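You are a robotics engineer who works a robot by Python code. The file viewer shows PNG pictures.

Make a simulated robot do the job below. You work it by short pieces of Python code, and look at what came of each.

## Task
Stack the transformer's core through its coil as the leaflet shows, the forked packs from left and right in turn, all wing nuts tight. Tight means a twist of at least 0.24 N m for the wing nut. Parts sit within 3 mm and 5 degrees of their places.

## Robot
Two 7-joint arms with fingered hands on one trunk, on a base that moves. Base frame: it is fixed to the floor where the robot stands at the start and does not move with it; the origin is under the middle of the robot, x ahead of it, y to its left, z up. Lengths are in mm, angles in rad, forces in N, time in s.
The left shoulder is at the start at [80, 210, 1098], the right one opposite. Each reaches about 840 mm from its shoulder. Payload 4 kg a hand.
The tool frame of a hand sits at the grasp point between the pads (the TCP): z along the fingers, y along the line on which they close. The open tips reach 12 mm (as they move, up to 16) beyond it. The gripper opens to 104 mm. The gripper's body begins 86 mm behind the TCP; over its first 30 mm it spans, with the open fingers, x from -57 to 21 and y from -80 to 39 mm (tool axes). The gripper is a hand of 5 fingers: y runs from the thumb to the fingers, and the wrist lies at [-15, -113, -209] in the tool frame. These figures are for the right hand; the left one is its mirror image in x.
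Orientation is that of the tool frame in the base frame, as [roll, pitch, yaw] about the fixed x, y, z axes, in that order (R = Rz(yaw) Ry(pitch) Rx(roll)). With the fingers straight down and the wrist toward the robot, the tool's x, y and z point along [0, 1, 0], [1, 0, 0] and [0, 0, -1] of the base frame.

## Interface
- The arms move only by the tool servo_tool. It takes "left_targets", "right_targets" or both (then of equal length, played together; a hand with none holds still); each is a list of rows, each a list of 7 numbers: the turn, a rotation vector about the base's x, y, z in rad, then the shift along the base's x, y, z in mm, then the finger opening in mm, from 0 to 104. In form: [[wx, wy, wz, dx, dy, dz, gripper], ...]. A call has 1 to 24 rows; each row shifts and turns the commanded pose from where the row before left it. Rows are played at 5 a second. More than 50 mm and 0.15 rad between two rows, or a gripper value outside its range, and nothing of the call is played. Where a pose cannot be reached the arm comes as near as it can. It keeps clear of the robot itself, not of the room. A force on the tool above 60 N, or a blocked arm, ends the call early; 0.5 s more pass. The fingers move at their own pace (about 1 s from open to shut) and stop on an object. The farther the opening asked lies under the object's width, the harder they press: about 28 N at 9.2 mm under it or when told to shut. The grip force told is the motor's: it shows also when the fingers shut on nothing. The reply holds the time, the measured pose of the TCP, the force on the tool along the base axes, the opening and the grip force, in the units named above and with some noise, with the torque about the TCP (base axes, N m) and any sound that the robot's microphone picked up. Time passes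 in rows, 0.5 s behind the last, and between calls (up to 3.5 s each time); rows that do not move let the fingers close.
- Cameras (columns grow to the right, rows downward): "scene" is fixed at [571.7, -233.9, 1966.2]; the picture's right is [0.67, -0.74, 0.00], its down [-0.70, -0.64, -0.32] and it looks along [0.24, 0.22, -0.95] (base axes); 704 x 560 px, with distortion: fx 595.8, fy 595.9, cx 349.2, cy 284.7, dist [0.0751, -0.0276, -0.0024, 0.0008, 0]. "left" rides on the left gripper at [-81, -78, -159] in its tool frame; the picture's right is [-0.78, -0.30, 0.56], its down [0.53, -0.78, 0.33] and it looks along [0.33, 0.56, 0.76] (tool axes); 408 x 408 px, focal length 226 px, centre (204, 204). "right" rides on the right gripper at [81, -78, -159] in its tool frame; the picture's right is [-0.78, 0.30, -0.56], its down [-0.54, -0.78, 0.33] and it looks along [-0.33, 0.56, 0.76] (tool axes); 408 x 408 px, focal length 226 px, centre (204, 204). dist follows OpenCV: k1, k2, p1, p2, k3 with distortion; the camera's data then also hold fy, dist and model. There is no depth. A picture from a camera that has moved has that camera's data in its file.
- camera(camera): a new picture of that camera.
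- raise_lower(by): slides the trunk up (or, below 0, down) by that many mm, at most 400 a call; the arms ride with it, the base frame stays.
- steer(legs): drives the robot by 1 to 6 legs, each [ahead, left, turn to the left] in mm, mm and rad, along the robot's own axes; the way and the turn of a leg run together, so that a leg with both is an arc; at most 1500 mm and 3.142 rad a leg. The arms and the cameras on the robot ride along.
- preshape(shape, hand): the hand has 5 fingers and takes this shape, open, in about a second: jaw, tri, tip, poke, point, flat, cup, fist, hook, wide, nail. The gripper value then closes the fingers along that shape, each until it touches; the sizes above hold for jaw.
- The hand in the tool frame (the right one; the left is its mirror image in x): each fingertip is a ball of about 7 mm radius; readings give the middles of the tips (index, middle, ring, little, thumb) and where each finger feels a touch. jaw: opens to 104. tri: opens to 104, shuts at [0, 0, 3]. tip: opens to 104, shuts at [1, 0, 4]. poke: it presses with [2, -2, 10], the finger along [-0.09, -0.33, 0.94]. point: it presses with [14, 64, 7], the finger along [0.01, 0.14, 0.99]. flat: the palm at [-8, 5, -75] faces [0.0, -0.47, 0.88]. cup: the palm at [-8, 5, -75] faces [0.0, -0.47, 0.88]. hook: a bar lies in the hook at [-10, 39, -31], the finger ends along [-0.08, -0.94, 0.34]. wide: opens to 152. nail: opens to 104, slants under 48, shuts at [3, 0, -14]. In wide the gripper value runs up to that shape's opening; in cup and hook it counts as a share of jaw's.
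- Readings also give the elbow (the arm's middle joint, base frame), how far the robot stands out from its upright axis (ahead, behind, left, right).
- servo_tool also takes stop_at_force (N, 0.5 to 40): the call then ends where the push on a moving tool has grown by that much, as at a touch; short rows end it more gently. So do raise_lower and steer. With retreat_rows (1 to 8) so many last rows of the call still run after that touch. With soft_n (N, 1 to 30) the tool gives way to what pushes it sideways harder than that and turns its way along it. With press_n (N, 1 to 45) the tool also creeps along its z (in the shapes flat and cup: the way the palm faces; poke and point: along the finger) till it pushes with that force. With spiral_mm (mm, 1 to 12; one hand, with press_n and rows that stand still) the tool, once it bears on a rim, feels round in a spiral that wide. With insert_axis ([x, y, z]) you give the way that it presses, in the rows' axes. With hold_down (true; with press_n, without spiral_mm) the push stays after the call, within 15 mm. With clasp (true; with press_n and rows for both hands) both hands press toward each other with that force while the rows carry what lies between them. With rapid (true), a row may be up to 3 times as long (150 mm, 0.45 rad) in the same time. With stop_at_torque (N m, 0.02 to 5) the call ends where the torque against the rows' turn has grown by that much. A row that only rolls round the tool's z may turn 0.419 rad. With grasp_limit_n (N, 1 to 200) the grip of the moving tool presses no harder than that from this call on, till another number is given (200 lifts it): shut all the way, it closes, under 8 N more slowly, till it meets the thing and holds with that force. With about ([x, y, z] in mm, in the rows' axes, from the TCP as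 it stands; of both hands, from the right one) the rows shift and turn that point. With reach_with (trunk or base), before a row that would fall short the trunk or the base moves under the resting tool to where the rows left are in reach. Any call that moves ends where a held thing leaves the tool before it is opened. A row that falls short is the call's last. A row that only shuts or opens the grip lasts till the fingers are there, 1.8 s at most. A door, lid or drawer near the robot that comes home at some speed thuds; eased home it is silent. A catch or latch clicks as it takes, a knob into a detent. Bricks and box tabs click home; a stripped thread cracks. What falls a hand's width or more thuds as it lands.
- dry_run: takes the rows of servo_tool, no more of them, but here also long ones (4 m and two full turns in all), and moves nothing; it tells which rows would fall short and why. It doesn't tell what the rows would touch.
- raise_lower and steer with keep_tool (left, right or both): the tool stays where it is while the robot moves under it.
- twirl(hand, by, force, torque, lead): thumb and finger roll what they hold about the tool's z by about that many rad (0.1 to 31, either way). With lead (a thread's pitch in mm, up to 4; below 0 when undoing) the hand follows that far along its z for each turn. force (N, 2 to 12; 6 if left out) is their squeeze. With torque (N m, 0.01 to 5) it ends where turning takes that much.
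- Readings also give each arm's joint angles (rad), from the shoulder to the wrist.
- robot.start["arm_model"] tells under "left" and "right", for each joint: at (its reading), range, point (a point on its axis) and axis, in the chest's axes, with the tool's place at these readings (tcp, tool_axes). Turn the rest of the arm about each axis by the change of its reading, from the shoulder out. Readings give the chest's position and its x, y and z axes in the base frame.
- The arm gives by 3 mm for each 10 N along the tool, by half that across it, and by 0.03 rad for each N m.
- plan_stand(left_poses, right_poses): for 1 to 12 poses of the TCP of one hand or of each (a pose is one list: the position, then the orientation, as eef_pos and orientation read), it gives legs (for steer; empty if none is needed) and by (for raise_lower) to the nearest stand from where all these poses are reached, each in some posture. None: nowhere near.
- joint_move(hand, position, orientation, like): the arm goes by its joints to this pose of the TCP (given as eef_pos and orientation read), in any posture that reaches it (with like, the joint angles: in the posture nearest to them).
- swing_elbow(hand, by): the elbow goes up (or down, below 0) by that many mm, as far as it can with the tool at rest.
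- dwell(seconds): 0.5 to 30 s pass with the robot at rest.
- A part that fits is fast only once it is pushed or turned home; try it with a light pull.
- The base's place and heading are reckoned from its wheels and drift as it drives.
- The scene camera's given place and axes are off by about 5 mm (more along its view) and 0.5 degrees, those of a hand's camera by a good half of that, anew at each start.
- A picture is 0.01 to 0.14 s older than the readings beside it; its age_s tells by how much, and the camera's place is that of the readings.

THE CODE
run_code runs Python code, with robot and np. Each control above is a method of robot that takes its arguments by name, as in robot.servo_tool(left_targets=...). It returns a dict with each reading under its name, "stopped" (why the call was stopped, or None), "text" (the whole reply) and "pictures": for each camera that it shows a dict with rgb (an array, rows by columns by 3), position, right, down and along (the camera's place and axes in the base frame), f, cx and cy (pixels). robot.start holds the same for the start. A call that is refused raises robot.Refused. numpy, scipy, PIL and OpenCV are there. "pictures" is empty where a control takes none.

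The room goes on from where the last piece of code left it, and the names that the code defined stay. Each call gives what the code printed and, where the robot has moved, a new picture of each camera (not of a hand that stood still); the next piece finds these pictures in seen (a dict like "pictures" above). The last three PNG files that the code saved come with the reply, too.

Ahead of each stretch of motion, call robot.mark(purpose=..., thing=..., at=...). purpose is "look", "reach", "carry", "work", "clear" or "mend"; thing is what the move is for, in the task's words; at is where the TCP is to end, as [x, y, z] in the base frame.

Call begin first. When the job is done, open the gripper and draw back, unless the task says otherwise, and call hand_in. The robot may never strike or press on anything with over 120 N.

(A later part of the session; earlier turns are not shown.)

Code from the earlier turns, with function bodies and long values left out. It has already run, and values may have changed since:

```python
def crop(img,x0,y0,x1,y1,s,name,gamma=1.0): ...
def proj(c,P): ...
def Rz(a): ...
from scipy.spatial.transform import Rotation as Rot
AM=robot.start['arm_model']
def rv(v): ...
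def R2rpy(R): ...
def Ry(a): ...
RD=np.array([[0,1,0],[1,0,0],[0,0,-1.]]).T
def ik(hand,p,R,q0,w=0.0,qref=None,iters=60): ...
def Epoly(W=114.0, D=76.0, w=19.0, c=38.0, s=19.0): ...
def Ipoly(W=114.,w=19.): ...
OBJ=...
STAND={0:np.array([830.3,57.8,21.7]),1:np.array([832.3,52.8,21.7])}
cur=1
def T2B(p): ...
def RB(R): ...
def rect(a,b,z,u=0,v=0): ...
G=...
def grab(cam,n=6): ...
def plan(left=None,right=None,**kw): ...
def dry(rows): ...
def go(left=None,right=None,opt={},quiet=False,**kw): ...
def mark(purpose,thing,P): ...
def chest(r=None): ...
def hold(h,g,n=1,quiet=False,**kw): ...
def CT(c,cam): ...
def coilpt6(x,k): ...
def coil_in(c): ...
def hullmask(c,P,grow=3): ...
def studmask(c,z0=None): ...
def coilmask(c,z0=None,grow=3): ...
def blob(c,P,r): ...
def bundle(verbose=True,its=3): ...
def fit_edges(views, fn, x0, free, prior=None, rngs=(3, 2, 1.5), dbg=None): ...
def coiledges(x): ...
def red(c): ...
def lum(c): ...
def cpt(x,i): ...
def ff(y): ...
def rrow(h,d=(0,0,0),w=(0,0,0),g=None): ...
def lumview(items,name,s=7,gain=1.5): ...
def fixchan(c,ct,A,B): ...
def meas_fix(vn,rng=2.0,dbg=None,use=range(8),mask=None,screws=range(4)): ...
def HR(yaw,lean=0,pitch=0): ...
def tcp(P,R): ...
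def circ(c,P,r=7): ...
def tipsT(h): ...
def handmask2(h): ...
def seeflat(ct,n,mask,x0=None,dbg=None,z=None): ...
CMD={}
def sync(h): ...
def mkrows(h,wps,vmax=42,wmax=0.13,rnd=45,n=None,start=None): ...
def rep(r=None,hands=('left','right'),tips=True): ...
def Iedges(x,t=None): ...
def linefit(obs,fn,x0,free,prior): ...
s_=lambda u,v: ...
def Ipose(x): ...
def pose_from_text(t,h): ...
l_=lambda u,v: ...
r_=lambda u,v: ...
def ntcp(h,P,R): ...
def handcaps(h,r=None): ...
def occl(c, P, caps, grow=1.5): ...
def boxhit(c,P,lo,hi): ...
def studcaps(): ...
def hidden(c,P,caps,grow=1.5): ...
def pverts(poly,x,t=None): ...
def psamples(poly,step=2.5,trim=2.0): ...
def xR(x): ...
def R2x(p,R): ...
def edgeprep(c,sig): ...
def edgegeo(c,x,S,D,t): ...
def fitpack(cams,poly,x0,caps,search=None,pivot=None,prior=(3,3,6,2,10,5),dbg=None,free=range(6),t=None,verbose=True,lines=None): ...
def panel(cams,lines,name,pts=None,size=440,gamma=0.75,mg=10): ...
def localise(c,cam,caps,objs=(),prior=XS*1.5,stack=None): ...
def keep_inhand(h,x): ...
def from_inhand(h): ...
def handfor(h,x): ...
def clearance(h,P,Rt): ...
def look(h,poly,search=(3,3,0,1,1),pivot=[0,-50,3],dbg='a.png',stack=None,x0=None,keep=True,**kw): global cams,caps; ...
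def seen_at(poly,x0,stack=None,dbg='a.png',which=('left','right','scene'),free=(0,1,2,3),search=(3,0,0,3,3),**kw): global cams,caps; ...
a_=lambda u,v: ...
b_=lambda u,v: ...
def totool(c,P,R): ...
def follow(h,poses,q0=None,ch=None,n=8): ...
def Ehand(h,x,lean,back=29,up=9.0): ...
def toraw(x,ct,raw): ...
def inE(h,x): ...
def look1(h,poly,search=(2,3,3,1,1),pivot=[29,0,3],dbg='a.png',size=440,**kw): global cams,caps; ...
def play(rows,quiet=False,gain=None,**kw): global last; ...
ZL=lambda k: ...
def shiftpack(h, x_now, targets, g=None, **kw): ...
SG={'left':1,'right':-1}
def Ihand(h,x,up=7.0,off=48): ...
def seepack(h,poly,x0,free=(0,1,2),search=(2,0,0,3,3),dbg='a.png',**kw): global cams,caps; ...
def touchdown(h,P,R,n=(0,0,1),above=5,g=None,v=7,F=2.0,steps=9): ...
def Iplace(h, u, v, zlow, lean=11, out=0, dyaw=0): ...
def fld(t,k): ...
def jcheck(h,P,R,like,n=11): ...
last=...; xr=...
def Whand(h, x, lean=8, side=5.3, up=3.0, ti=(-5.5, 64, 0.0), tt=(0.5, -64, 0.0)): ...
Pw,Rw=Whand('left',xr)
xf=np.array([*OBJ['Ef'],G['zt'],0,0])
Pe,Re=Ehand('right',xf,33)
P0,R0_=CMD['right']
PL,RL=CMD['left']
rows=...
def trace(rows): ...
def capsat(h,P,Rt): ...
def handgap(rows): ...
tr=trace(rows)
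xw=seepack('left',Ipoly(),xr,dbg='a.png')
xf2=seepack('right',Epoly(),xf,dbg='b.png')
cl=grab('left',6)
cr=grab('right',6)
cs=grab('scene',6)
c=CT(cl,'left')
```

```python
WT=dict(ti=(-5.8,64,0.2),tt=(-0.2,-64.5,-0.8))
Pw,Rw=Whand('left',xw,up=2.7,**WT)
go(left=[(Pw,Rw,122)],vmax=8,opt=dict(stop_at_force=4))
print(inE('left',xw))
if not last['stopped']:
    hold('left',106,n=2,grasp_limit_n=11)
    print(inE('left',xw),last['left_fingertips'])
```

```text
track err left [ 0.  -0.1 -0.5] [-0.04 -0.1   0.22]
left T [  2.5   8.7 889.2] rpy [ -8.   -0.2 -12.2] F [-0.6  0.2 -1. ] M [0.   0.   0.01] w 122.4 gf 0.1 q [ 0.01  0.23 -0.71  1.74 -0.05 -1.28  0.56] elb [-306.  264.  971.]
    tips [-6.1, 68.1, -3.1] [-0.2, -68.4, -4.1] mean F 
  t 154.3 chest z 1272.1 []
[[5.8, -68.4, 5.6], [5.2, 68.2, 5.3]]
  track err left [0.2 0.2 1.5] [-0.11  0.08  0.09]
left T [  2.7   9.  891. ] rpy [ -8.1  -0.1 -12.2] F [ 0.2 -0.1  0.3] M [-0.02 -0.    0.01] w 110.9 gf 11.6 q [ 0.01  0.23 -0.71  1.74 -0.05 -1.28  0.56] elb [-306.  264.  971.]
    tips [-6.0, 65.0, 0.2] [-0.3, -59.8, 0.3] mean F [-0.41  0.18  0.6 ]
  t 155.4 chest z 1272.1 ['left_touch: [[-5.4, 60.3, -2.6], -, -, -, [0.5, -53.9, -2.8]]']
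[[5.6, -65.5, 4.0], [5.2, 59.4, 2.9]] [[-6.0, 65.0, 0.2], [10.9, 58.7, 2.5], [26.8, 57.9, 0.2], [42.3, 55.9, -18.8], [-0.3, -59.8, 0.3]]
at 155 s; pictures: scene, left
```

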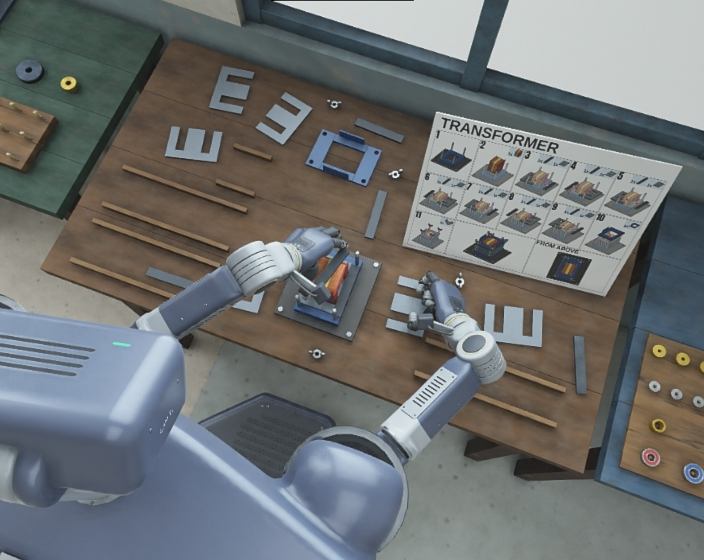

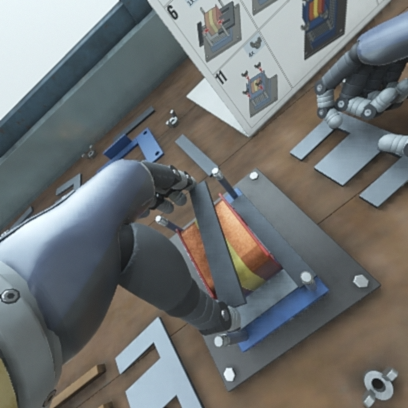

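```python
x0=xw.copy(); x0[:2]+=3*np.array([np.cos(np.radians(-15)),np.sin(np.radians(-15))]); keep_inhand('left',x0)
mark('carry','straight pack',[0,49,836])
P0,R0_=CMD['left']
go(left=[(P0+[0,0,9],R0_,106)],vmax=6)
x=look('left',Ipoly(),search=(1,1.5,6,2,1),pivot=[5,0,3],stack=6)
```

```text
track err left [-0.8  0.5 -0.2] [ 0.03 -0.09  0.06]
left T [  1.8   9.3 899. ] rpy [ -8.   -0.2 -12.2] F [ 0.5  0.5 -0.8] M [-0.01  0.01 -0.03] w 110.1 gf 10.8 q [ 0.01  0.24 -0.71  1.76 -0.05 -1.31  0.56] elb [-302.  261.  974.]
    tips [-6.0, 63.6, -0.2] [-0.1, -60.8, 0.3] mean F 
  t 156.7 chest z 1272.1 ['left_touch: [[-5.7, 58.7, -1.4], -, -, -, [0.4, -54.3, -2.1]]']
 loc left [-1.25 -0.42 -0.82 -0.12 -0.1   0.08] [29, 162, 98, 96, 29] 2 cost 13.5
 loc right [-1.33  0.62  0.44  0.03  0.15  0.04] [26, 184, 121, 93, 104, 4] 2 cost 12.7
fit [  2.62   0.03  75.1  895.65   1.32   2.43] n [86, 14, 35] rms 0.23 sd [0.3 0.2 0.3 0.7 0.8 1.1]
  was [  2.2   0.5  75.  895.7  -0.1  -0.1]
at 157 s; pictures: scene, left, a.png
```

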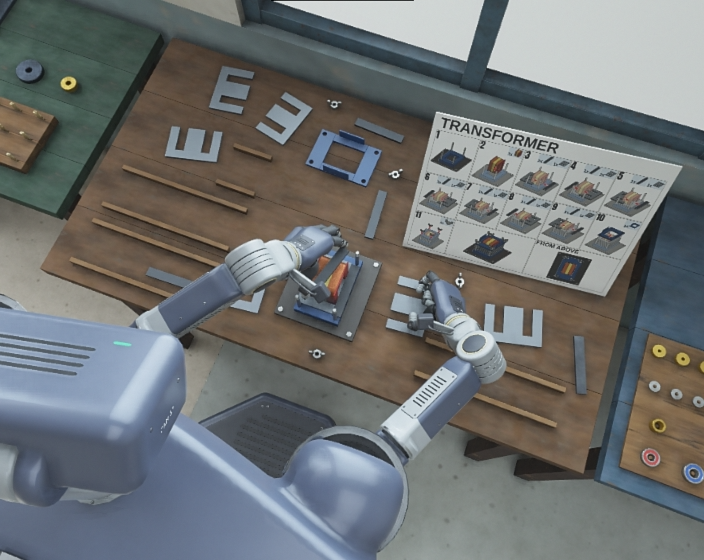

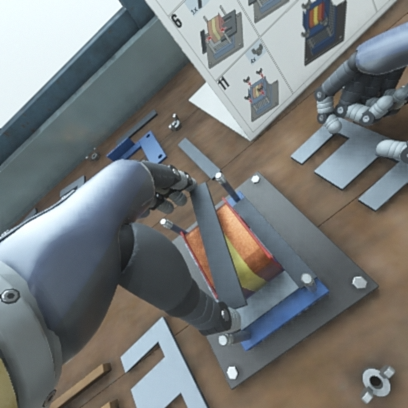

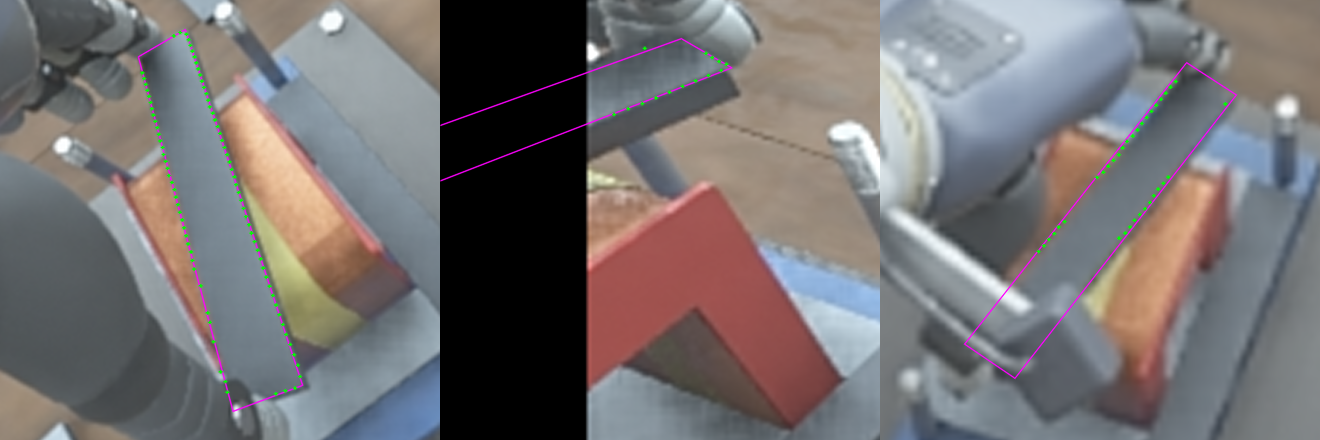

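```python
Pa,Ra=handfor('left',np.array([0,55,90,ZL(2)+3.5,0,0])); P0,R0_=CMD['left']
go(left=[(P0+[0,0,14],R0_,106),(np.r_[Pa[0],Pa[1]+3,P0[2]+14],Ra,106),(Pa,Ra,106)],vmax=16,rnd=12)
x=look('left',Ipoly(),search=(1,1.5,3,2,1),pivot=[5,0,3],stack=6)
print(tipsT('left').round(1))
```

```text
track err left [ 1.4 -0.4  1.2] [ 0.09  0.24 -0.  ]
left T [ -1.9  63.2 841.5] rpy [-5.6 -1.4  2.7] F [-0.7 -1.  -1.5] M [ 0.02 -0.04  0.01] w 110.1 gf 11.4 q [ 0.05  0.04 -0.67  1.72 -0.33 -1.17  0.74] elb [-363.  258.  969.]
    tips [-5.4, 61.8, 0.3] [-1.0, -61.7, 0.5] mean F 
  t 159.1 chest z 1272.1 ['left_touch: [[-5.3, 57.0, -0.1], -, -, -, [-0.9, -57.9, -2.2]]']
 loc left [-0.52 -1.08  0.21  0.05 -0.23  0.18] [146, 199, 26, 18, 83, 93, 31] 1 cost 18.8
 loc right [-1.43  0.63  0.98 -0.    0.2   0.  ] [201, 232, 122, 94, 104, 4] 2 cost 14.7
fit [  1.07  53.08  90.83 839.08   1.51   0.68] n [71, 31] rms 0.25 sd [2.  0.9 0.9 2.1 2.4 2.1]
  was [  1.4  54.6  90.  837.8   0.2  -0.1]
[[ 60.   60.7 843.2]
 [ 56.3  76.5 839.4]
 [ 54.7  92.5 840.1]
 [ 51.5 109.7 857.5]
 [-63.5  59.3 839.6]]
at 159 s; pictures: scene, left, a.png
```

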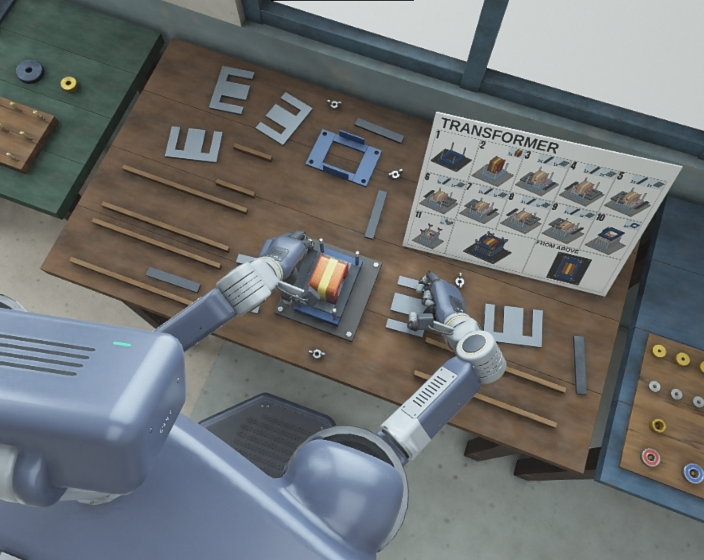

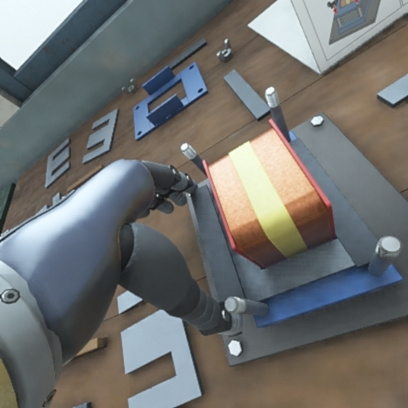

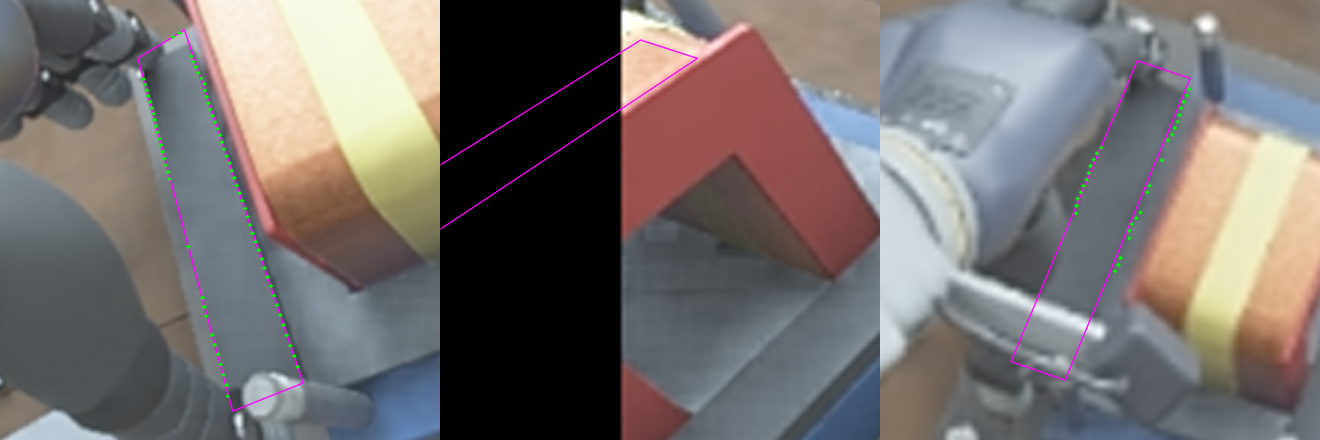

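```python
P0,R0_=CMD['left']; tp=tipsT('left')
R1=Ry(np.radians(1.0))@Rz(np.radians(-0.3))@R0_
go(left=[(P0+[0,-10.8,0],R1,106)],vmax=4,opt=dict(stop_at_force=2.5))
print(tipsT('left')[[0,4]].round(1))
if not last['stopped']:
    play({'left':[rrow('left',(0,0,-1.2))]*7},stop_at_force=2.0)
    print(tipsT('left')[[0,4]].round(1))
x=look('left',Ipoly(),search=(1,1.5,3,2,1),pivot=[5,0,3],stack=6)
```

```text
track err left [-0.1  0.6 -1. ] [-0.06 -0.29 -0.04]
left T [ -3.2  53.4 839.5] rpy [-5.7 -0.9  2.3] F [ 2.1 -0.1 -0.9] M [-0.01  0.03 -0.05] w 110.2 gf 10.9 q [ 0.03  0.07 -0.68  1.7  -0.32 -1.18  0.76] elb [-353.  264.  967.]
    tips [-5.4, 61.8, 0.3] [-1.0, -61.7, 0.5] mean F 
  t 160.4 chest z 1272.1 ['left_touch: [[-6.4, 58.5, -0.1], -, -, -, [0.0, -55.6, -2.1]]']
[[ 58.7  50.5 840.7]
 [-64.8  49.8 838.1]]
left T [ -2.7  53.  837.8] rpy [-5.7 -0.8  2.3] F [ 1.4  0.3 -0.3] M [-0.02  0.07  0.05] w 110.2 gf 11.3 q [ 0.03  0.06 -0.68  1.69 -0.32 -1.18  0.76] elb [-357.  258.  968.]
    tips [-6.3, 62.7, 1.3] [-1.0, -61.7, 0.5] mean F 
  t 162.0 chest z 1272.1 ['left_touch: [[-5.2, 57.9, 0.0], -, -, -, [0.4, -56.2, -1.5]]', "stopped in row 5 (left hand): the force on the tool changed by as much as was asked; the commanded pose now lies on the row's line, as far along as the tool got"]
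[[ 60.2  49.1 838. ]
 [-64.3  49.4 836.5]]
 loc left [-0.44 -0.85 -0.33  0.01 -0.22  0.08] [164, 216, 41, 28, 79, 85, 30] 1 cost 18.1
 loc right [-1.47  0.66  1.04 -0.    0.19  0.01] [201, 232, 121, 93, 104, 4] 2 cost 14.6
fit [  2.5   43.56  90.47 835.51   2.55   3.54] n [34, 5] rms 0.08 sd [1.7 0.7 2.2 1.5 4.5 3.3]
  was [  0.2  42.8  90.5 835.4   2.1   0.8]
at 162 s; pictures: scene, left, a.png
```

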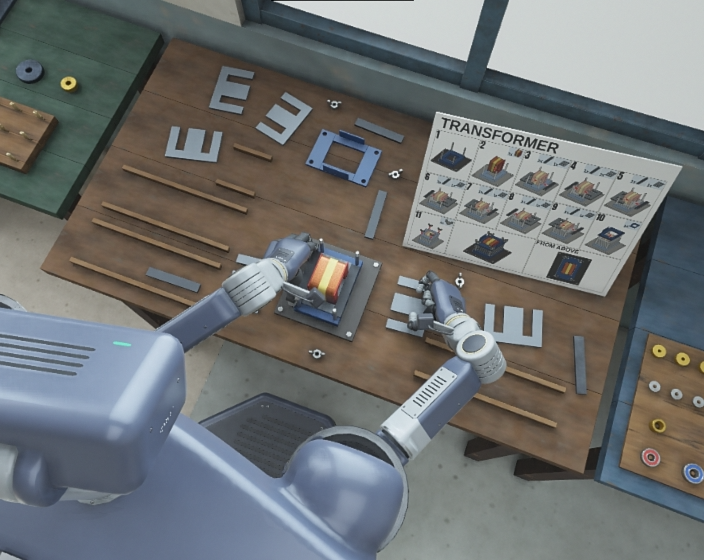

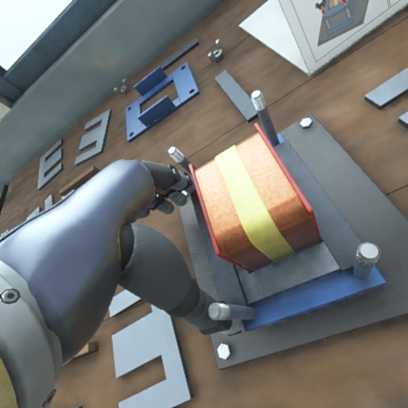

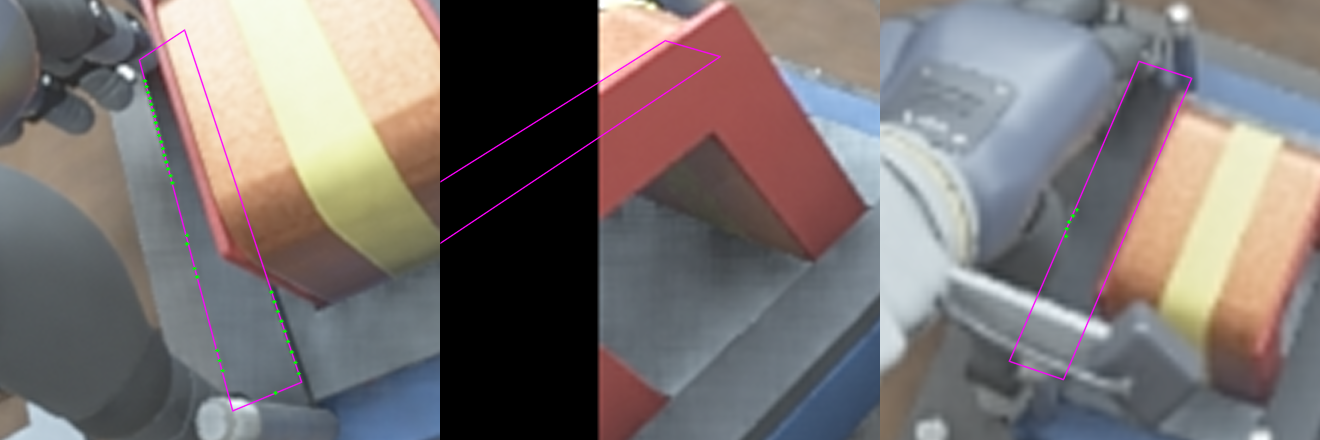

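```python
mark('work','straight pack',[0,57,840])
hold('left',121,quiet=True)
P0,R0_=CMD['left']
play({'left':[rrow('left',(0,7,1.5),g=121),rrow('left',(0,7,1.5),g=121),rrow('left',(1,1,0.5),g=84),rrow('left',g=84)]},grasp_limit_n=30)
print(tipsT('left')[[0,1,4]].round(1))
xi2=seen_at(Ipoly(),[0,43.5,90,ZL(2),0,0],stack=6,free=(0,1,2),search=(1,0,0,2,3))
```

```text
track err left [ 0.2 -0.3 -2.1] [-0.06  0.05  0.02]
left T [ -1.8  67.8 839. ] rpy [-5.8 -0.7  2.4] F [ 0.4 -0.7 -0.9] M [-0.04  0.01 -0.01] w 89.2 gf 0.9 q [ 0.06  0.04 -0.65  1.72 -0.3  -1.17  0.7 ] elb [-361.  258.  967.]
    tips [-5.5, 49.3, 4.2] [0.2, -47.2, 3.7] mean F 
  t 164.6 chest z 1272.1 []
[[ 47.7  64.  836. ]
 [ 48.5  80.6 834.3]
 [-48.9  65.7 834.7]]
 loc left [-1.23 -0.16  0.27  0.03 -0.26 -0.03] [190, 233, 52, 14, 82, 100, 19] 1 cost 17.1
 loc right [-1.44  0.72  0.76 -0.    0.17  0.01] [202, 233, 120, 94, 104, 4] 2 cost 14.3
fit [ -1.95  44.74  89.15 833.13   0.     0.  ] n [47, 31] rms 0.17 sd [0.3 0.1 0.2]
at 165 s; pictures: scene, left, a.png
```

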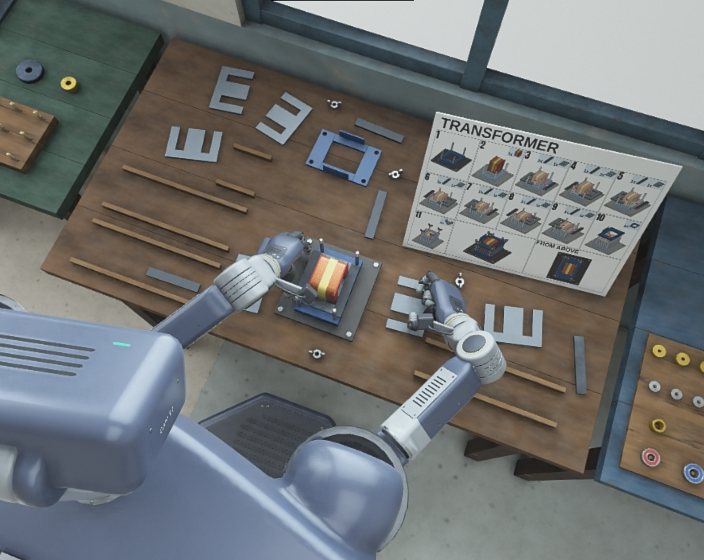

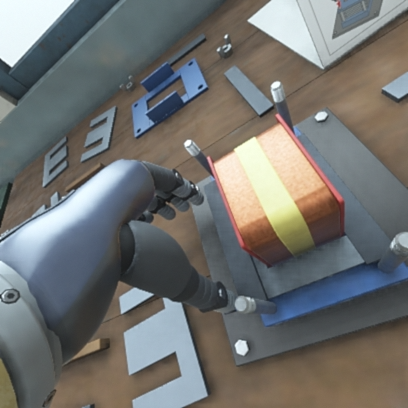

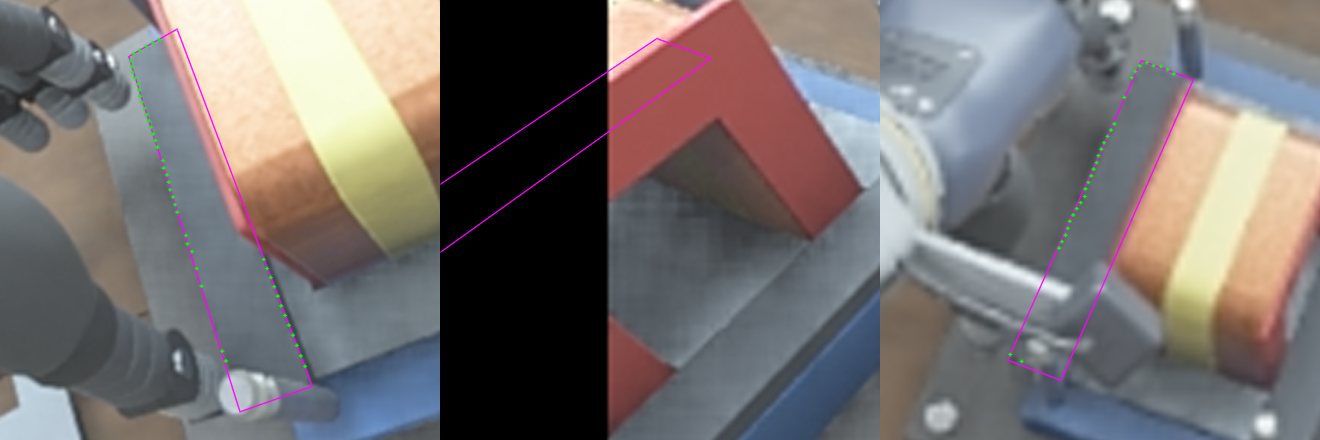

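```python
play({'left':[rrow('left',(0,-2.5,2.0))]+[rrow('left',(0,-1.6,0))]*6},stop_at_force=3.0)
print(tipsT('left')[[0,1,4]].round(1))
xi2=seen_at(Ipoly(),[-1.5,38.5,90,ZL(2),0,0],stack=6,free=(0,1,2),search=(1,0,0,2,3))
```

```text
track err left [-0.   0.4  0.9] [ 0.14  0.09 -0.11]
left T [ -1.9  56.2 843. ] rpy [-5.6 -0.7  2.3] F [0.3 0.8 0.7] M [0.   0.   0.02] w 82.0 gf 0.1 q [ 0.03  0.07 -0.67  1.71 -0.31 -1.19  0.75] elb [-353.  260.  969.]
    tips [-5.5, 49.3, 4.2] [-0.5, -50.4, 2.9] mean F 
  t 166.3 chest z 1272.1 ['left_touch: [[-12.3, 48.0, 5.4], -, -, -, [-6.9, -50.1, 4.2]]']
[[ 47.6  52.3 839.9]
 [ 47.   68.8 837.9]
 [-52.2  53.4 839.6]]
 loc left [-0.19 -1.22  0.48  0.01 -0.22  0.07] [138, 198, 54, 25, 81, 88, 31] 1 cost 18.1
 loc right [-1.4   0.63  1.04 -0.    0.2   0.01] [201, 233, 120, 94, 104, 4] 2 cost 14.4
fit [ -1.14  37.03  89.41 833.13   0.     0.  ] n [31, 25] rms 0.19 sd [0.3 0.1 0.2]
at 166 s; pictures: scene, left, a.png
```

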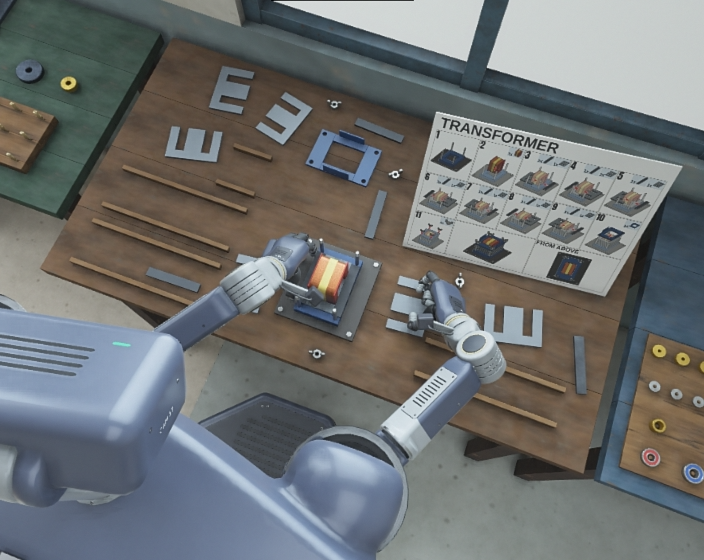

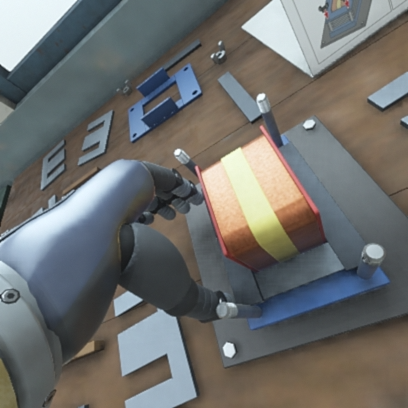

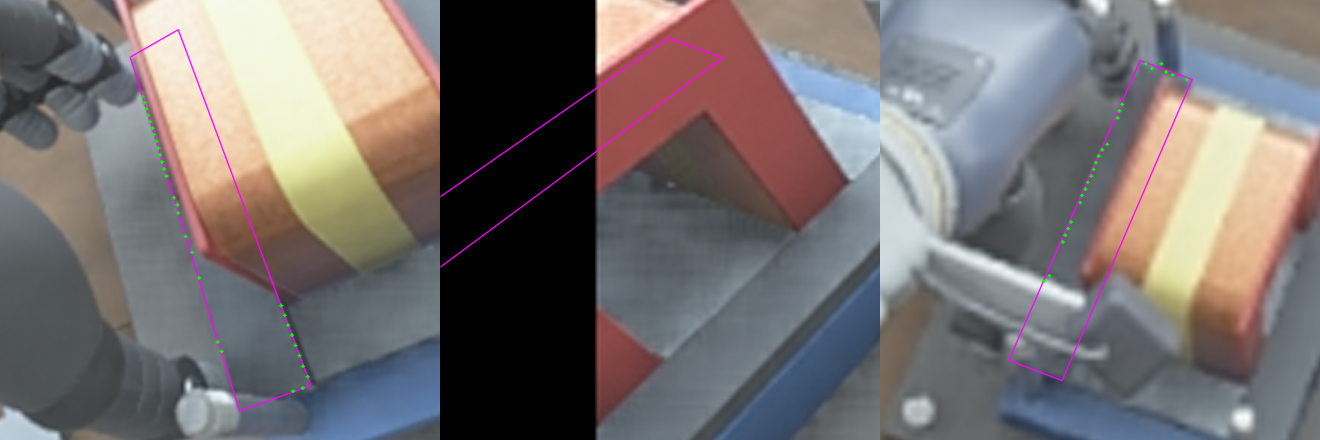

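```python
print(OBJ['I4'])
x4=np.array([OBJ['I4'][0],OBJ['I4'][1],OBJ['I4'][2]-180,G['zt'],0,0]); P4,R4_=Ihand('left',x4,off=0); print(P4)
Pe,Re=Ehand('right',xf2,33)
P0,R0_=CMD['left']
wl=[(P0+[0,30,8],R0_,84),([25,110,925],HR(-15,-3),84),([140,60,935],HR(-65),84),(P4+[-6,14,85],R4_,84)]
follow('left',[w[:2] for w in wl]+[(P4,R4_),([120,0,910],HR(-80)),([0,0,881],HR(-75))])
rows=plan(left=wl,right=[(Pe+[0,0,5],Re,42)],vmax=40); print(handgap(rows))
def clr_wide(h,P,R,g):
    s=SG[h]; pts=[(-5.5,g/2+7,3),(11,g/2+7,4),(27,g/2+7,0),(43,g/2+5,-19),(0,-g/2-8,2),(-8,g/2+5,-30),(11,g/2+8,-30),(28,g/2+5,-30),(0,-g/2-10,-25)]
    Q=np.array(pts)*[s,1,1]@R.T+P
    d1=min(np.hypot(np.linalg.norm(q[:2]-p[:2]),max(0,q[2]-889))-3.8-9 for q in Q for p in rect(62,38,0))
    d2=min(np.linalg.norm(np.maximum(np.abs(q-[0,0,849])-[37.3,28,40],0))-9 for q in Q)
    return round(d1),round(d2)
print([clr_wide('left',p,R,84) for p,R in trace(rows)['left']]); dry(rows)
```

```text
[189.09159316 -34.11196883  94.41179544]
[191.52294396 -34.42586901 793.71637389]
[ -2.  86. 851.] [ 0.11 -0.01 -0.61  1.8  -0.26 -1.18  0.59] err 0.0 margin 0.76 elb [-374.  253.  971.]
[ 25 110 925] [ 0.19  0.21 -0.54  1.9   0.09 -1.42  0.14] err 0.0 margin 0.59 elb [-313.  263.  974.]
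[140  60 935] [ 0.12  0.79 -0.53  1.15  0.83 -1.36 -0.75] err 0.0 margin 0.64 elb [-156.  280. 1046.]
[186. -20. 879.] [-0.23  1.18 -0.47  0.19  1.1  -1.16 -1.4 ] err 0.0 margin 0.16 elb [ -88.  192. 1138.]
[192. -34. 794.] [-0.29  1.12 -0.43  0.03  1.16 -0.96 -1.56] err 23.4 margin 0.0 elb [-100.  177. 1121.]
[120   0 910] [ 0.01  0.84 -0.58  0.99  0.95 -1.33 -0.95] err 0.0 margin 0.68 elb [-142.  257. 1057.]
[  0   0 881] [ 0.14  0.42 -0.68  1.53  0.7  -1.36 -0.72] err 0.0 margin 0.65 elb [-250.  272.  990.]
[156. 181. 205. 221. 232. 239. 235. 227. 220. 211. 199. 180. 157. 142. 136.]
[(19, 31), (34, 49), (37, 56), (41, 63), (43, 67), (46, 72), (51, 78), (60, 86), (70, 92), (74, 97), (76, 103), (79, 109), (88, 118), (100, 129), (107, 135)]
15 rows; dry: every row is in reach
left fingertips at the last pose, as now bent (base frame): [[1031.0, 58.0, 874.0], [1046.0, 65.0, 874.0], [1061.0, 71.0, 878.0], [1074.0, 79.0, 893.0], [993.0, 149.0, 875.0]]
right fingertips at the last pose, as now bent (base frame): [[949.0, -89.0, 814.0], [933.0, -127.0, 837.0], [937.0, -144.0, 834.0], [941.0, -157.0, 834.0], [898.0, -114.0, 815.0]]
at 166 s; pictures: scene
```

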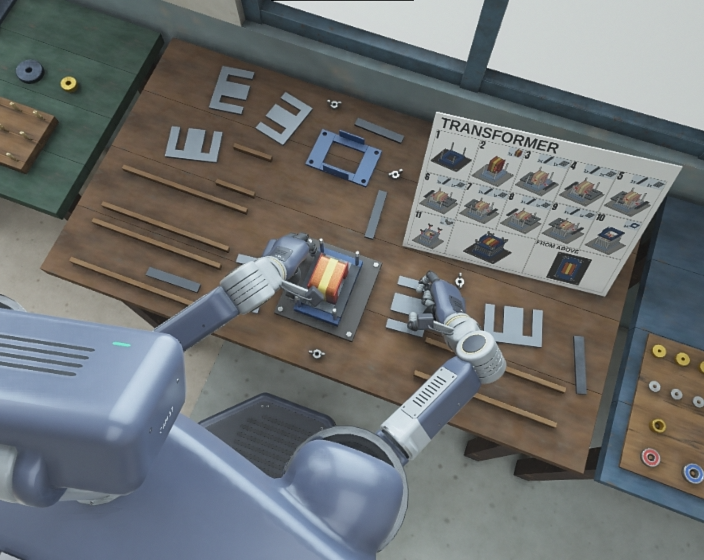

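```python
def chs(z,u=None,v=None,hd=0):
    c,C=chest(); return np.array([c[0] if u is None else u,c[1] if v is None else v,z]),Rz(np.radians(hd))@C
def chain(h,poses,q0,ch,n=8,show=True):
    c,C=ch; lo,hi=np.array(AM[h]['range']).T; q=ik(h,C.T@(np.array(poses[0][0])-c),C.T@poses[0][1],q0)[0]; Pp,Rp=np.array(poses[0][0],float),poses[0][1]; out=[]
    for P,R in poses:
        w=Rot.from_matrix(R@Rp.T).as_rotvec(); mg=9; em=0
        for t in np.linspace(0,1,n+1)[1:]:
            q,ep,er,pts_=ik(h,C.T@(Pp+(np.array(P)-Pp)*t-c),C.T@rv(w*t)@Rp,q,iters=12); mg=min(mg,np.minimum(q-lo,hi-q).min()); em=max(em,ep+200*er)
        Pp,Rp=np.array(P,float),R
        if show: print('  ',np.round(P),q.round(2),'err',round(em),'mg',round(mg,2),'elb',(C@pts_[3]+c).round(0))
    return q
xo=lambda n:np.array([*OBJ[n],G['zt'],0,0])
QL=[0.05,0.05,-0.65,1.7,-0.3,-1.2,0.7]; QR=[0.63,0.09,-0.18,1.46,0.82,-1.26,-0.48]
for z in (1272,1200):
    ch=chs(z); print('chest',z)
    print(' I4'); chain('left',[([0,60,900],HR(0)),([140,60,935],HR(-65)),(P4,R4_),([0,0,881],HR(-75))],QL,ch)
    Pq,Rq=Ehand('left',xo('Ee'),33)
    print(' Ee -'); chain('left',[([0,0,900],HR(-75)),([-30,130,900],HR(-125,-15)),(Pq,Rq),(Pq+[0,0,50],Rq),([-30,150,860],HR(-90,-46)),([0,90,840],HR(0,-46))],QL,ch)
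    print(' Ee +'); chain('left',[([0,60,900],HR(0)),([-30,130,900],HR(90,-15)),(Pq,Rq),(Pq+[0,0,50],Rq),([-30,150,860],HR(90,-46)),([0,90,840],HR(0,-46))],QL,ch)
    Pq,Rq=Ehand('left',xo('Ec'),33)
    print(' Ec'); chain('left',[([0,60,900],HR(0)),([100,300,900],HR(50,-15)),(Pq,Rq),([100,300,860],HR(50,-46)),([0,90,840],HR(0,-46))],QL,ch)
    Pq,Rq=Ehand('right',xo('Eg'),33)
    print(' Eg'); chain('right',[([0,-60,900],HR(0)),([20,-300,900],HR(-40,15)),(Pq,Rq),([20,-300,860],HR(-40,46)),([0,-90,840],HR(0,46))],QR,ch)
    for dy in(0,-180):
        x=xo('I6'); x[2]+=dy; Pq,Rq=Ihand('right',x,off=0)
        print(' I6',x[2]); chain('right',[([0,-60,900],HR(0)),([20,-300,900],HR(x[2]/2)),(Pq,Rq),([20,-300,900],HR(x[2]/2)),([0,0,881],HR(75))],QR,ch)
```

```text
chest 1272
 I4
   [  0  60 900] [-0.01  0.2  -0.69  1.83 -0.28 -1.47  0.67] err 0 mg 0.53 elb [-311.  257.  973.]
   [140  60 935] [ 0.15  0.8  -0.58  1.15  0.85 -1.35 -0.73] err 0 mg 0.59 elb [-155.  286. 1049.]
   [192. -34. 794.] [-0.29  1.12 -0.47  0.03  1.19 -0.96 -1.56] err 34 mg 0.0 elb [-100.  178. 1121.]
   [  0   0 881] [ 0.16  0.43 -0.72  1.53  0.71 -1.35 -0.71] err 5 mg 0.0 elb [-248.  275.  991.]
 Ee -
   [  0   0 900] [ 0.11  0.44 -0.65  1.57  0.7  -1.41 -0.69] err 0 mg 0.6 elb [-244.  269.  992.]
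   [-30 130 900] [ 0.28  0.74 -0.78  1.16  1.16 -2.01 -1.48] err 0 mg 0.0 elb [-174.  312. 1039.]
   [-50. 155. 797.] [-0.12  0.89 -1.24  0.57  1.08 -1.98 -2.13] err 0 mg 0.0 elb [-125.  235. 1075.]
   [-50. 155. 847.] [ 0.    1.02 -1.53  0.79  1.4  -2.01 -1.98] err 0 mg 0.0 elb [ -99.  265. 1112.]
   [-30 150 860] [ 0.37  0.91 -1.19  0.63  1.72 -1.78 -1.1 ] err 0 mg 0.0 elb [-145.  347. 1081.]
   [  0  90 840] [ 1.49 -0.41 -1.04  1.64  0.65 -1.19 -0.44] err 0 mg 0.28 elb [-381.  117.  999.]
 Ee +
   [  0  60 900] [-0.01  0.2  -0.69  1.83 -0.28 -1.47  0.67] err 0 mg 0.53 elb [-311.  257.  973.]
   [-30 130 900] [-1.1   0.32  0.45  1.64 -0.88 -2.01  1.98] err 0 mg 0.0 elb [-327.  172.  979.]
   [-50. 155. 797.] [-1.2   1.1   1.98  0.92 -1.84 -1.75  3.  ] err 219 mg 0.0 elb [-272.  -16. 1139.]
   [-50. 155. 847.] [-1.23  1.14  1.9   1.   -1.84 -1.8   3.  ] err 218 mg 0.0 elb [-277.  -22. 1148.]
   [-30 150 860] [-1.87  1.1   2.25  1.64 -2.28 -0.56  2.76] err 147 mg 0.0 elb [-447.  -14. 1145.]
   [  0  90 840] [-1.77  0.34  2.13  1.64 -2.44  1.13  2.77] err 10 mg 0.0 elb [-392.  140.  991.]
 Ec
   [  0  60 900] [-0.01  0.2  -0.69  1.83 -0.28 -1.47  0.67] err 0 mg 0.53 elb [-311.  257.  973.]
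   [100 300 900] [ 0.33  0.26 -0.35  1.68 -0.27 -1.34  0.98] err 0 mg 0.56 elb [-300.  270.  976.]
   [201. 399. 797.] [ 0.13  0.65 -0.25  0.69 -0.71 -1.14  2.35] err 0 mg 0.66 elb [-190.  271. 1019.]
   [100 300 860] [ 0.52 -0.04 -0.24  1.62  0.25 -0.62  0.74] err 0 mg 0.79 elb [-384.  232.  972.]
   [  0  90 840] [ 0.34 -0.14 -0.27  1.64  0.85 -0.93 -0.13] err 0 mg 0.89 elb [-413.  228.  976.]
 Eg
   [  0 -60 900] [ 0.23  0.06 -0.65  1.95 -0.23 -1.4   0.4 ] err 0 mg 0.61 elb [-353. -188.  968.]
   [  20 -300  900] [ 0.64  0.04 -0.24  1.92  0.02 -1.26  0.39] err 0 mg 0.55 elb [-361. -175.  968.]
   [  53. -374.  797.] [ 0.67  0.   -0.23  1.5  -0.33 -0.7   1.28] err 0 mg 0.68 elb [-370. -168.  968.]
   [  20 -300  860] [ 0.75 -0.09  0.02  1.68  0.83 -0.98 -0.05] err 0 mg 0.88 elb [-387. -143.  972.]
   [  0 -90 840] [ 0.53 -0.1  -0.2   1.62  0.92 -1.14 -0.3 ] err 0 mg 0.87 elb [-398. -154.  972.]
 I6 106.34220738993886
   [  0 -60 900] [ 0.23  0.06 -0.65  1.95 -0.23 -1.4   0.4 ] err 0 mg 0.61 elb [-353. -188.  968.]
   [  20 -300  900] [ 0.79  0.46 -0.23  1.48  0.76 -1.78 -1.28] err 0 mg 0.23 elb [-274. -261.  989.]
   [  28. -513.  794.] [ 0.82  1.15 -0.43  0.03  0.72 -1.65 -2.7 ] err 63 mg 0.0 elb [-174. -376. 1128.]
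   [  20 -300  900] [ 0.79  0.46 -0.24  1.48  0.77 -1.78 -1.28] err 37 mg 0.0 elb [-274. -261.  989.]
   [  0   0 881] [ 0.27  0.33 -0.56  1.62  0.7  -1.5  -0.91] err 0 mg 0.24 elb [-278. -207.  978.]
 I6 -73.65779261006114
   [  0 -60 900] [ 0.23  0.06 -0.65  1.95 -0.23 -1.4   0.4 ] err 0 mg 0.61 elb [-353. -188.  968.]
   [  20 -300  900] [ 0.56  0.12 -0.33  1.88 -0.22 -1.4   0.4 ] err 0 mg 0.58 elb [-340. -191.  968.]
   [  24. -515.  794.] [ 0.72  0.42 -0.14  1.15 -0.4  -1.09  0.82] err 0 mg 0.65 elb [-274. -247.  986.]
   [  20 -300  900] [ 0.55  0.12 -0.33  1.88 -0.22 -1.4   0.4 ] err 0 mg 0.61 elb [-340. -191.  968.]
   [  0   0 881] [ 0.3   0.33 -0.6   1.62  0.71 -1.49 -0.9 ] err 0 mg 0.51 elb [-277. -211.  978.]
chest 1200
 I4
   [  0  60 900] [-0.04  0.38 -0.68  1.94 -0.19 -1.74  0.66] err 0 mg 0.27 elb [-257.  253.  914.]
   [140  60 935] [ 0.13  0.91 -0.52  1.23  0.86 -1.5  -0.64] err 0 mg 0.34 elb [-132.  283.  999.]
   [192. -34. 794.] [-0.29  1.23 -0.45  0.03  1.13 -1.09 -1.47] err 7 mg 0.0 elb [ -85.  174. 1080.]
   [  0   0 881] [ 0.11  0.54 -0.65  1.65  0.75 -1.53 -0.58] err 0 mg 0.39 elb [-216.  273.  933.]
 Ee -
   [  0   0 900] [ 0.09  0.58 -0.62  1.67  0.76 -1.58 -0.55] err 0 mg 0.43 elb [-206.  269.  938.]
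   [-30 130 900] [ 0.39  0.93 -0.97  1.27  1.46 -2.   -1.28] err 0 mg 0.0 elb [-144.  348. 1010.]
   [-50. 155. 797.] [ 0.04  1.09 -1.62  0.86  1.53 -2.01 -1.93] err 0 mg 0.0 elb [ -88.  274. 1061.]
   [-50. 155. 847.] [ 0.08  1.25 -1.74  0.99  1.75 -2.01 -1.85] err 0 mg 0.0 elb [ -70.  287. 1106.]
   [-30 150 860] [ 0.52  1.12 -1.55  0.88  2.12 -1.7  -0.95] err 0 mg 0.0 elb [-129.  395. 1069.]
   [  0  90 840] [ 1.39  0.74 -2.03  1.85  0.77 -0.5   0.91] err 0 mg 0.44 elb [-336.  453.  985.]
 Ee +
   [  0  60 900] [-0.04  0.38 -0.68  1.94 -0.19 -1.74  0.66] err 0 mg 0.27 elb [-257.  253.  914.]
   [-30 130 900] [-1.33  0.53  0.78  1.75 -1.2  -2.    1.68] err 0 mg 0.0 elb [-333.  104.  932.]
   [-50. 155. 797.] [-1.06  1.29  1.92  1.21 -1.95 -1.73  3.  ] err 93 mg 0.0 elb [-226.  -19. 1120.]
   [-50. 155. 847.] [-1.06  1.15  1.56  1.25 -1.71 -2.01  3.  ] err 83 mg 0.0 elb [-236.   -4. 1073.]
   [-30 150 860] [-1.87 -0.01  0.95  1.84 -1.01 -1.83  2.48] err 36 mg 0.0 elb [-366.  261.  899.]
   [  0  90 840] [-1.87 -0.91  1.06  1.85  0.6  -0.38  1.25] err 0 mg 0.0 elb [-301.  481. 1024.]
 Ec
   [  0  60 900] [-0.04  0.38 -0.68  1.94 -0.19 -1.74  0.66] err 0 mg 0.27 elb [-257.  253.  914.]
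   [100 300 900] [ 0.31  0.4  -0.33  1.8  -0.22 -1.57  0.93] err 0 mg 0.29 elb [-263.  281.  915.]
   [201. 399. 797.] [ 0.15  0.63 -0.24  0.95 -0.66 -1.31  2.16] err 0 mg 0.5 elb [-195.  273.  945.]
   [100 300 860] [ 0.49  0.01 -0.22  1.82  0.19 -0.86  0.84] err 0 mg 0.74 elb [-371.  240.  899.]
   [  0  90 840] [ 0.36 -0.11 -0.3   1.85  0.73 -1.1   0.09] err 0 mg 0.68 elb [-405.  231.  903.]
 Eg
   [  0 -60 900] [ 0.17  0.26 -0.64  2.07 -0.15 -1.7   0.44] err 0 mg 0.31 elb [-293. -198.  902.]
   [  20 -300  900] [ 0.62  0.2  -0.24  2.05  0.04 -1.54  0.43] err 0 mg 0.34 elb [-322. -203.  898.]
   [  53. -374.  797.] [ 0.62  0.03 -0.19  1.71 -0.27 -0.94  1.18] err 0 mg 0.54 elb [-364. -173.  896.]
   [  20 -300  860] [ 0.77 -0.04 -0.    1.88  0.73 -1.16  0.16] err 0 mg 0.68 elb [-376. -153.  897.]
   [  0 -90 840] [ 0.55 -0.07 -0.22  1.84  0.85 -1.29 -0.08] err 0 mg 0.67 elb [-389. -159.  898.]
 I6 106.34220738993886
   [  0 -60 900] [ 0.17  0.26 -0.64  2.07 -0.15 -1.7   0.44] err 0 mg 0.31 elb [-293. -198.  902.]
   [  20 -300  900] [ 0.82  0.58 -0.28  1.58  0.86 -1.92 -1.1 ] err 0 mg 0.09 elb [-254. -289.  934.]
   [  28. -513.  794.] [ 0.82  1.26 -0.53  0.03  0.82 -1.79 -2.66] err 40 mg 0.0 elb [-166. -388. 1086.]
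   [  20 -300  900] [ 0.84  0.59 -0.3   1.58  0.87 -1.91 -1.1 ] err 13 mg 0.0 elb [-255. -291.  934.]
   [  0   0 881] [ 0.28  0.47 -0.6   1.73  0.78 -1.65 -0.73] err 0 mg 0.1 elb [-239. -221.  920.]
 I6 -73.65779261006114
   [  0 -60 900] [ 0.17  0.26 -0.64  2.07 -0.15 -1.7   0.44] err 0 mg 0.31 elb [-293. -198.  902.]
   [  20 -300  900] [ 0.54  0.29 -0.34  1.99 -0.18 -1.67  0.39] err 0 mg 0.31 elb [-297. -217.  903.]
   [  24. -515.  794.] [ 0.72  0.47 -0.15  1.34 -0.36 -1.3   0.72] err 0 mg 0.39 elb [-266. -255.  918.]
   [  20 -300  900] [ 0.54  0.29 -0.33  1.99 -0.18 -1.67  0.38] err 0 mg 0.33 elb [-297. -216.  903.]
   [  0   0 881] [ 0.29  0.47 -0.6   1.73  0.78 -1.65 -0.73] err 0 mg 0.36 elb [-239. -221.  920.]
at 166 s; pictures: none, as the robot has not moved
```

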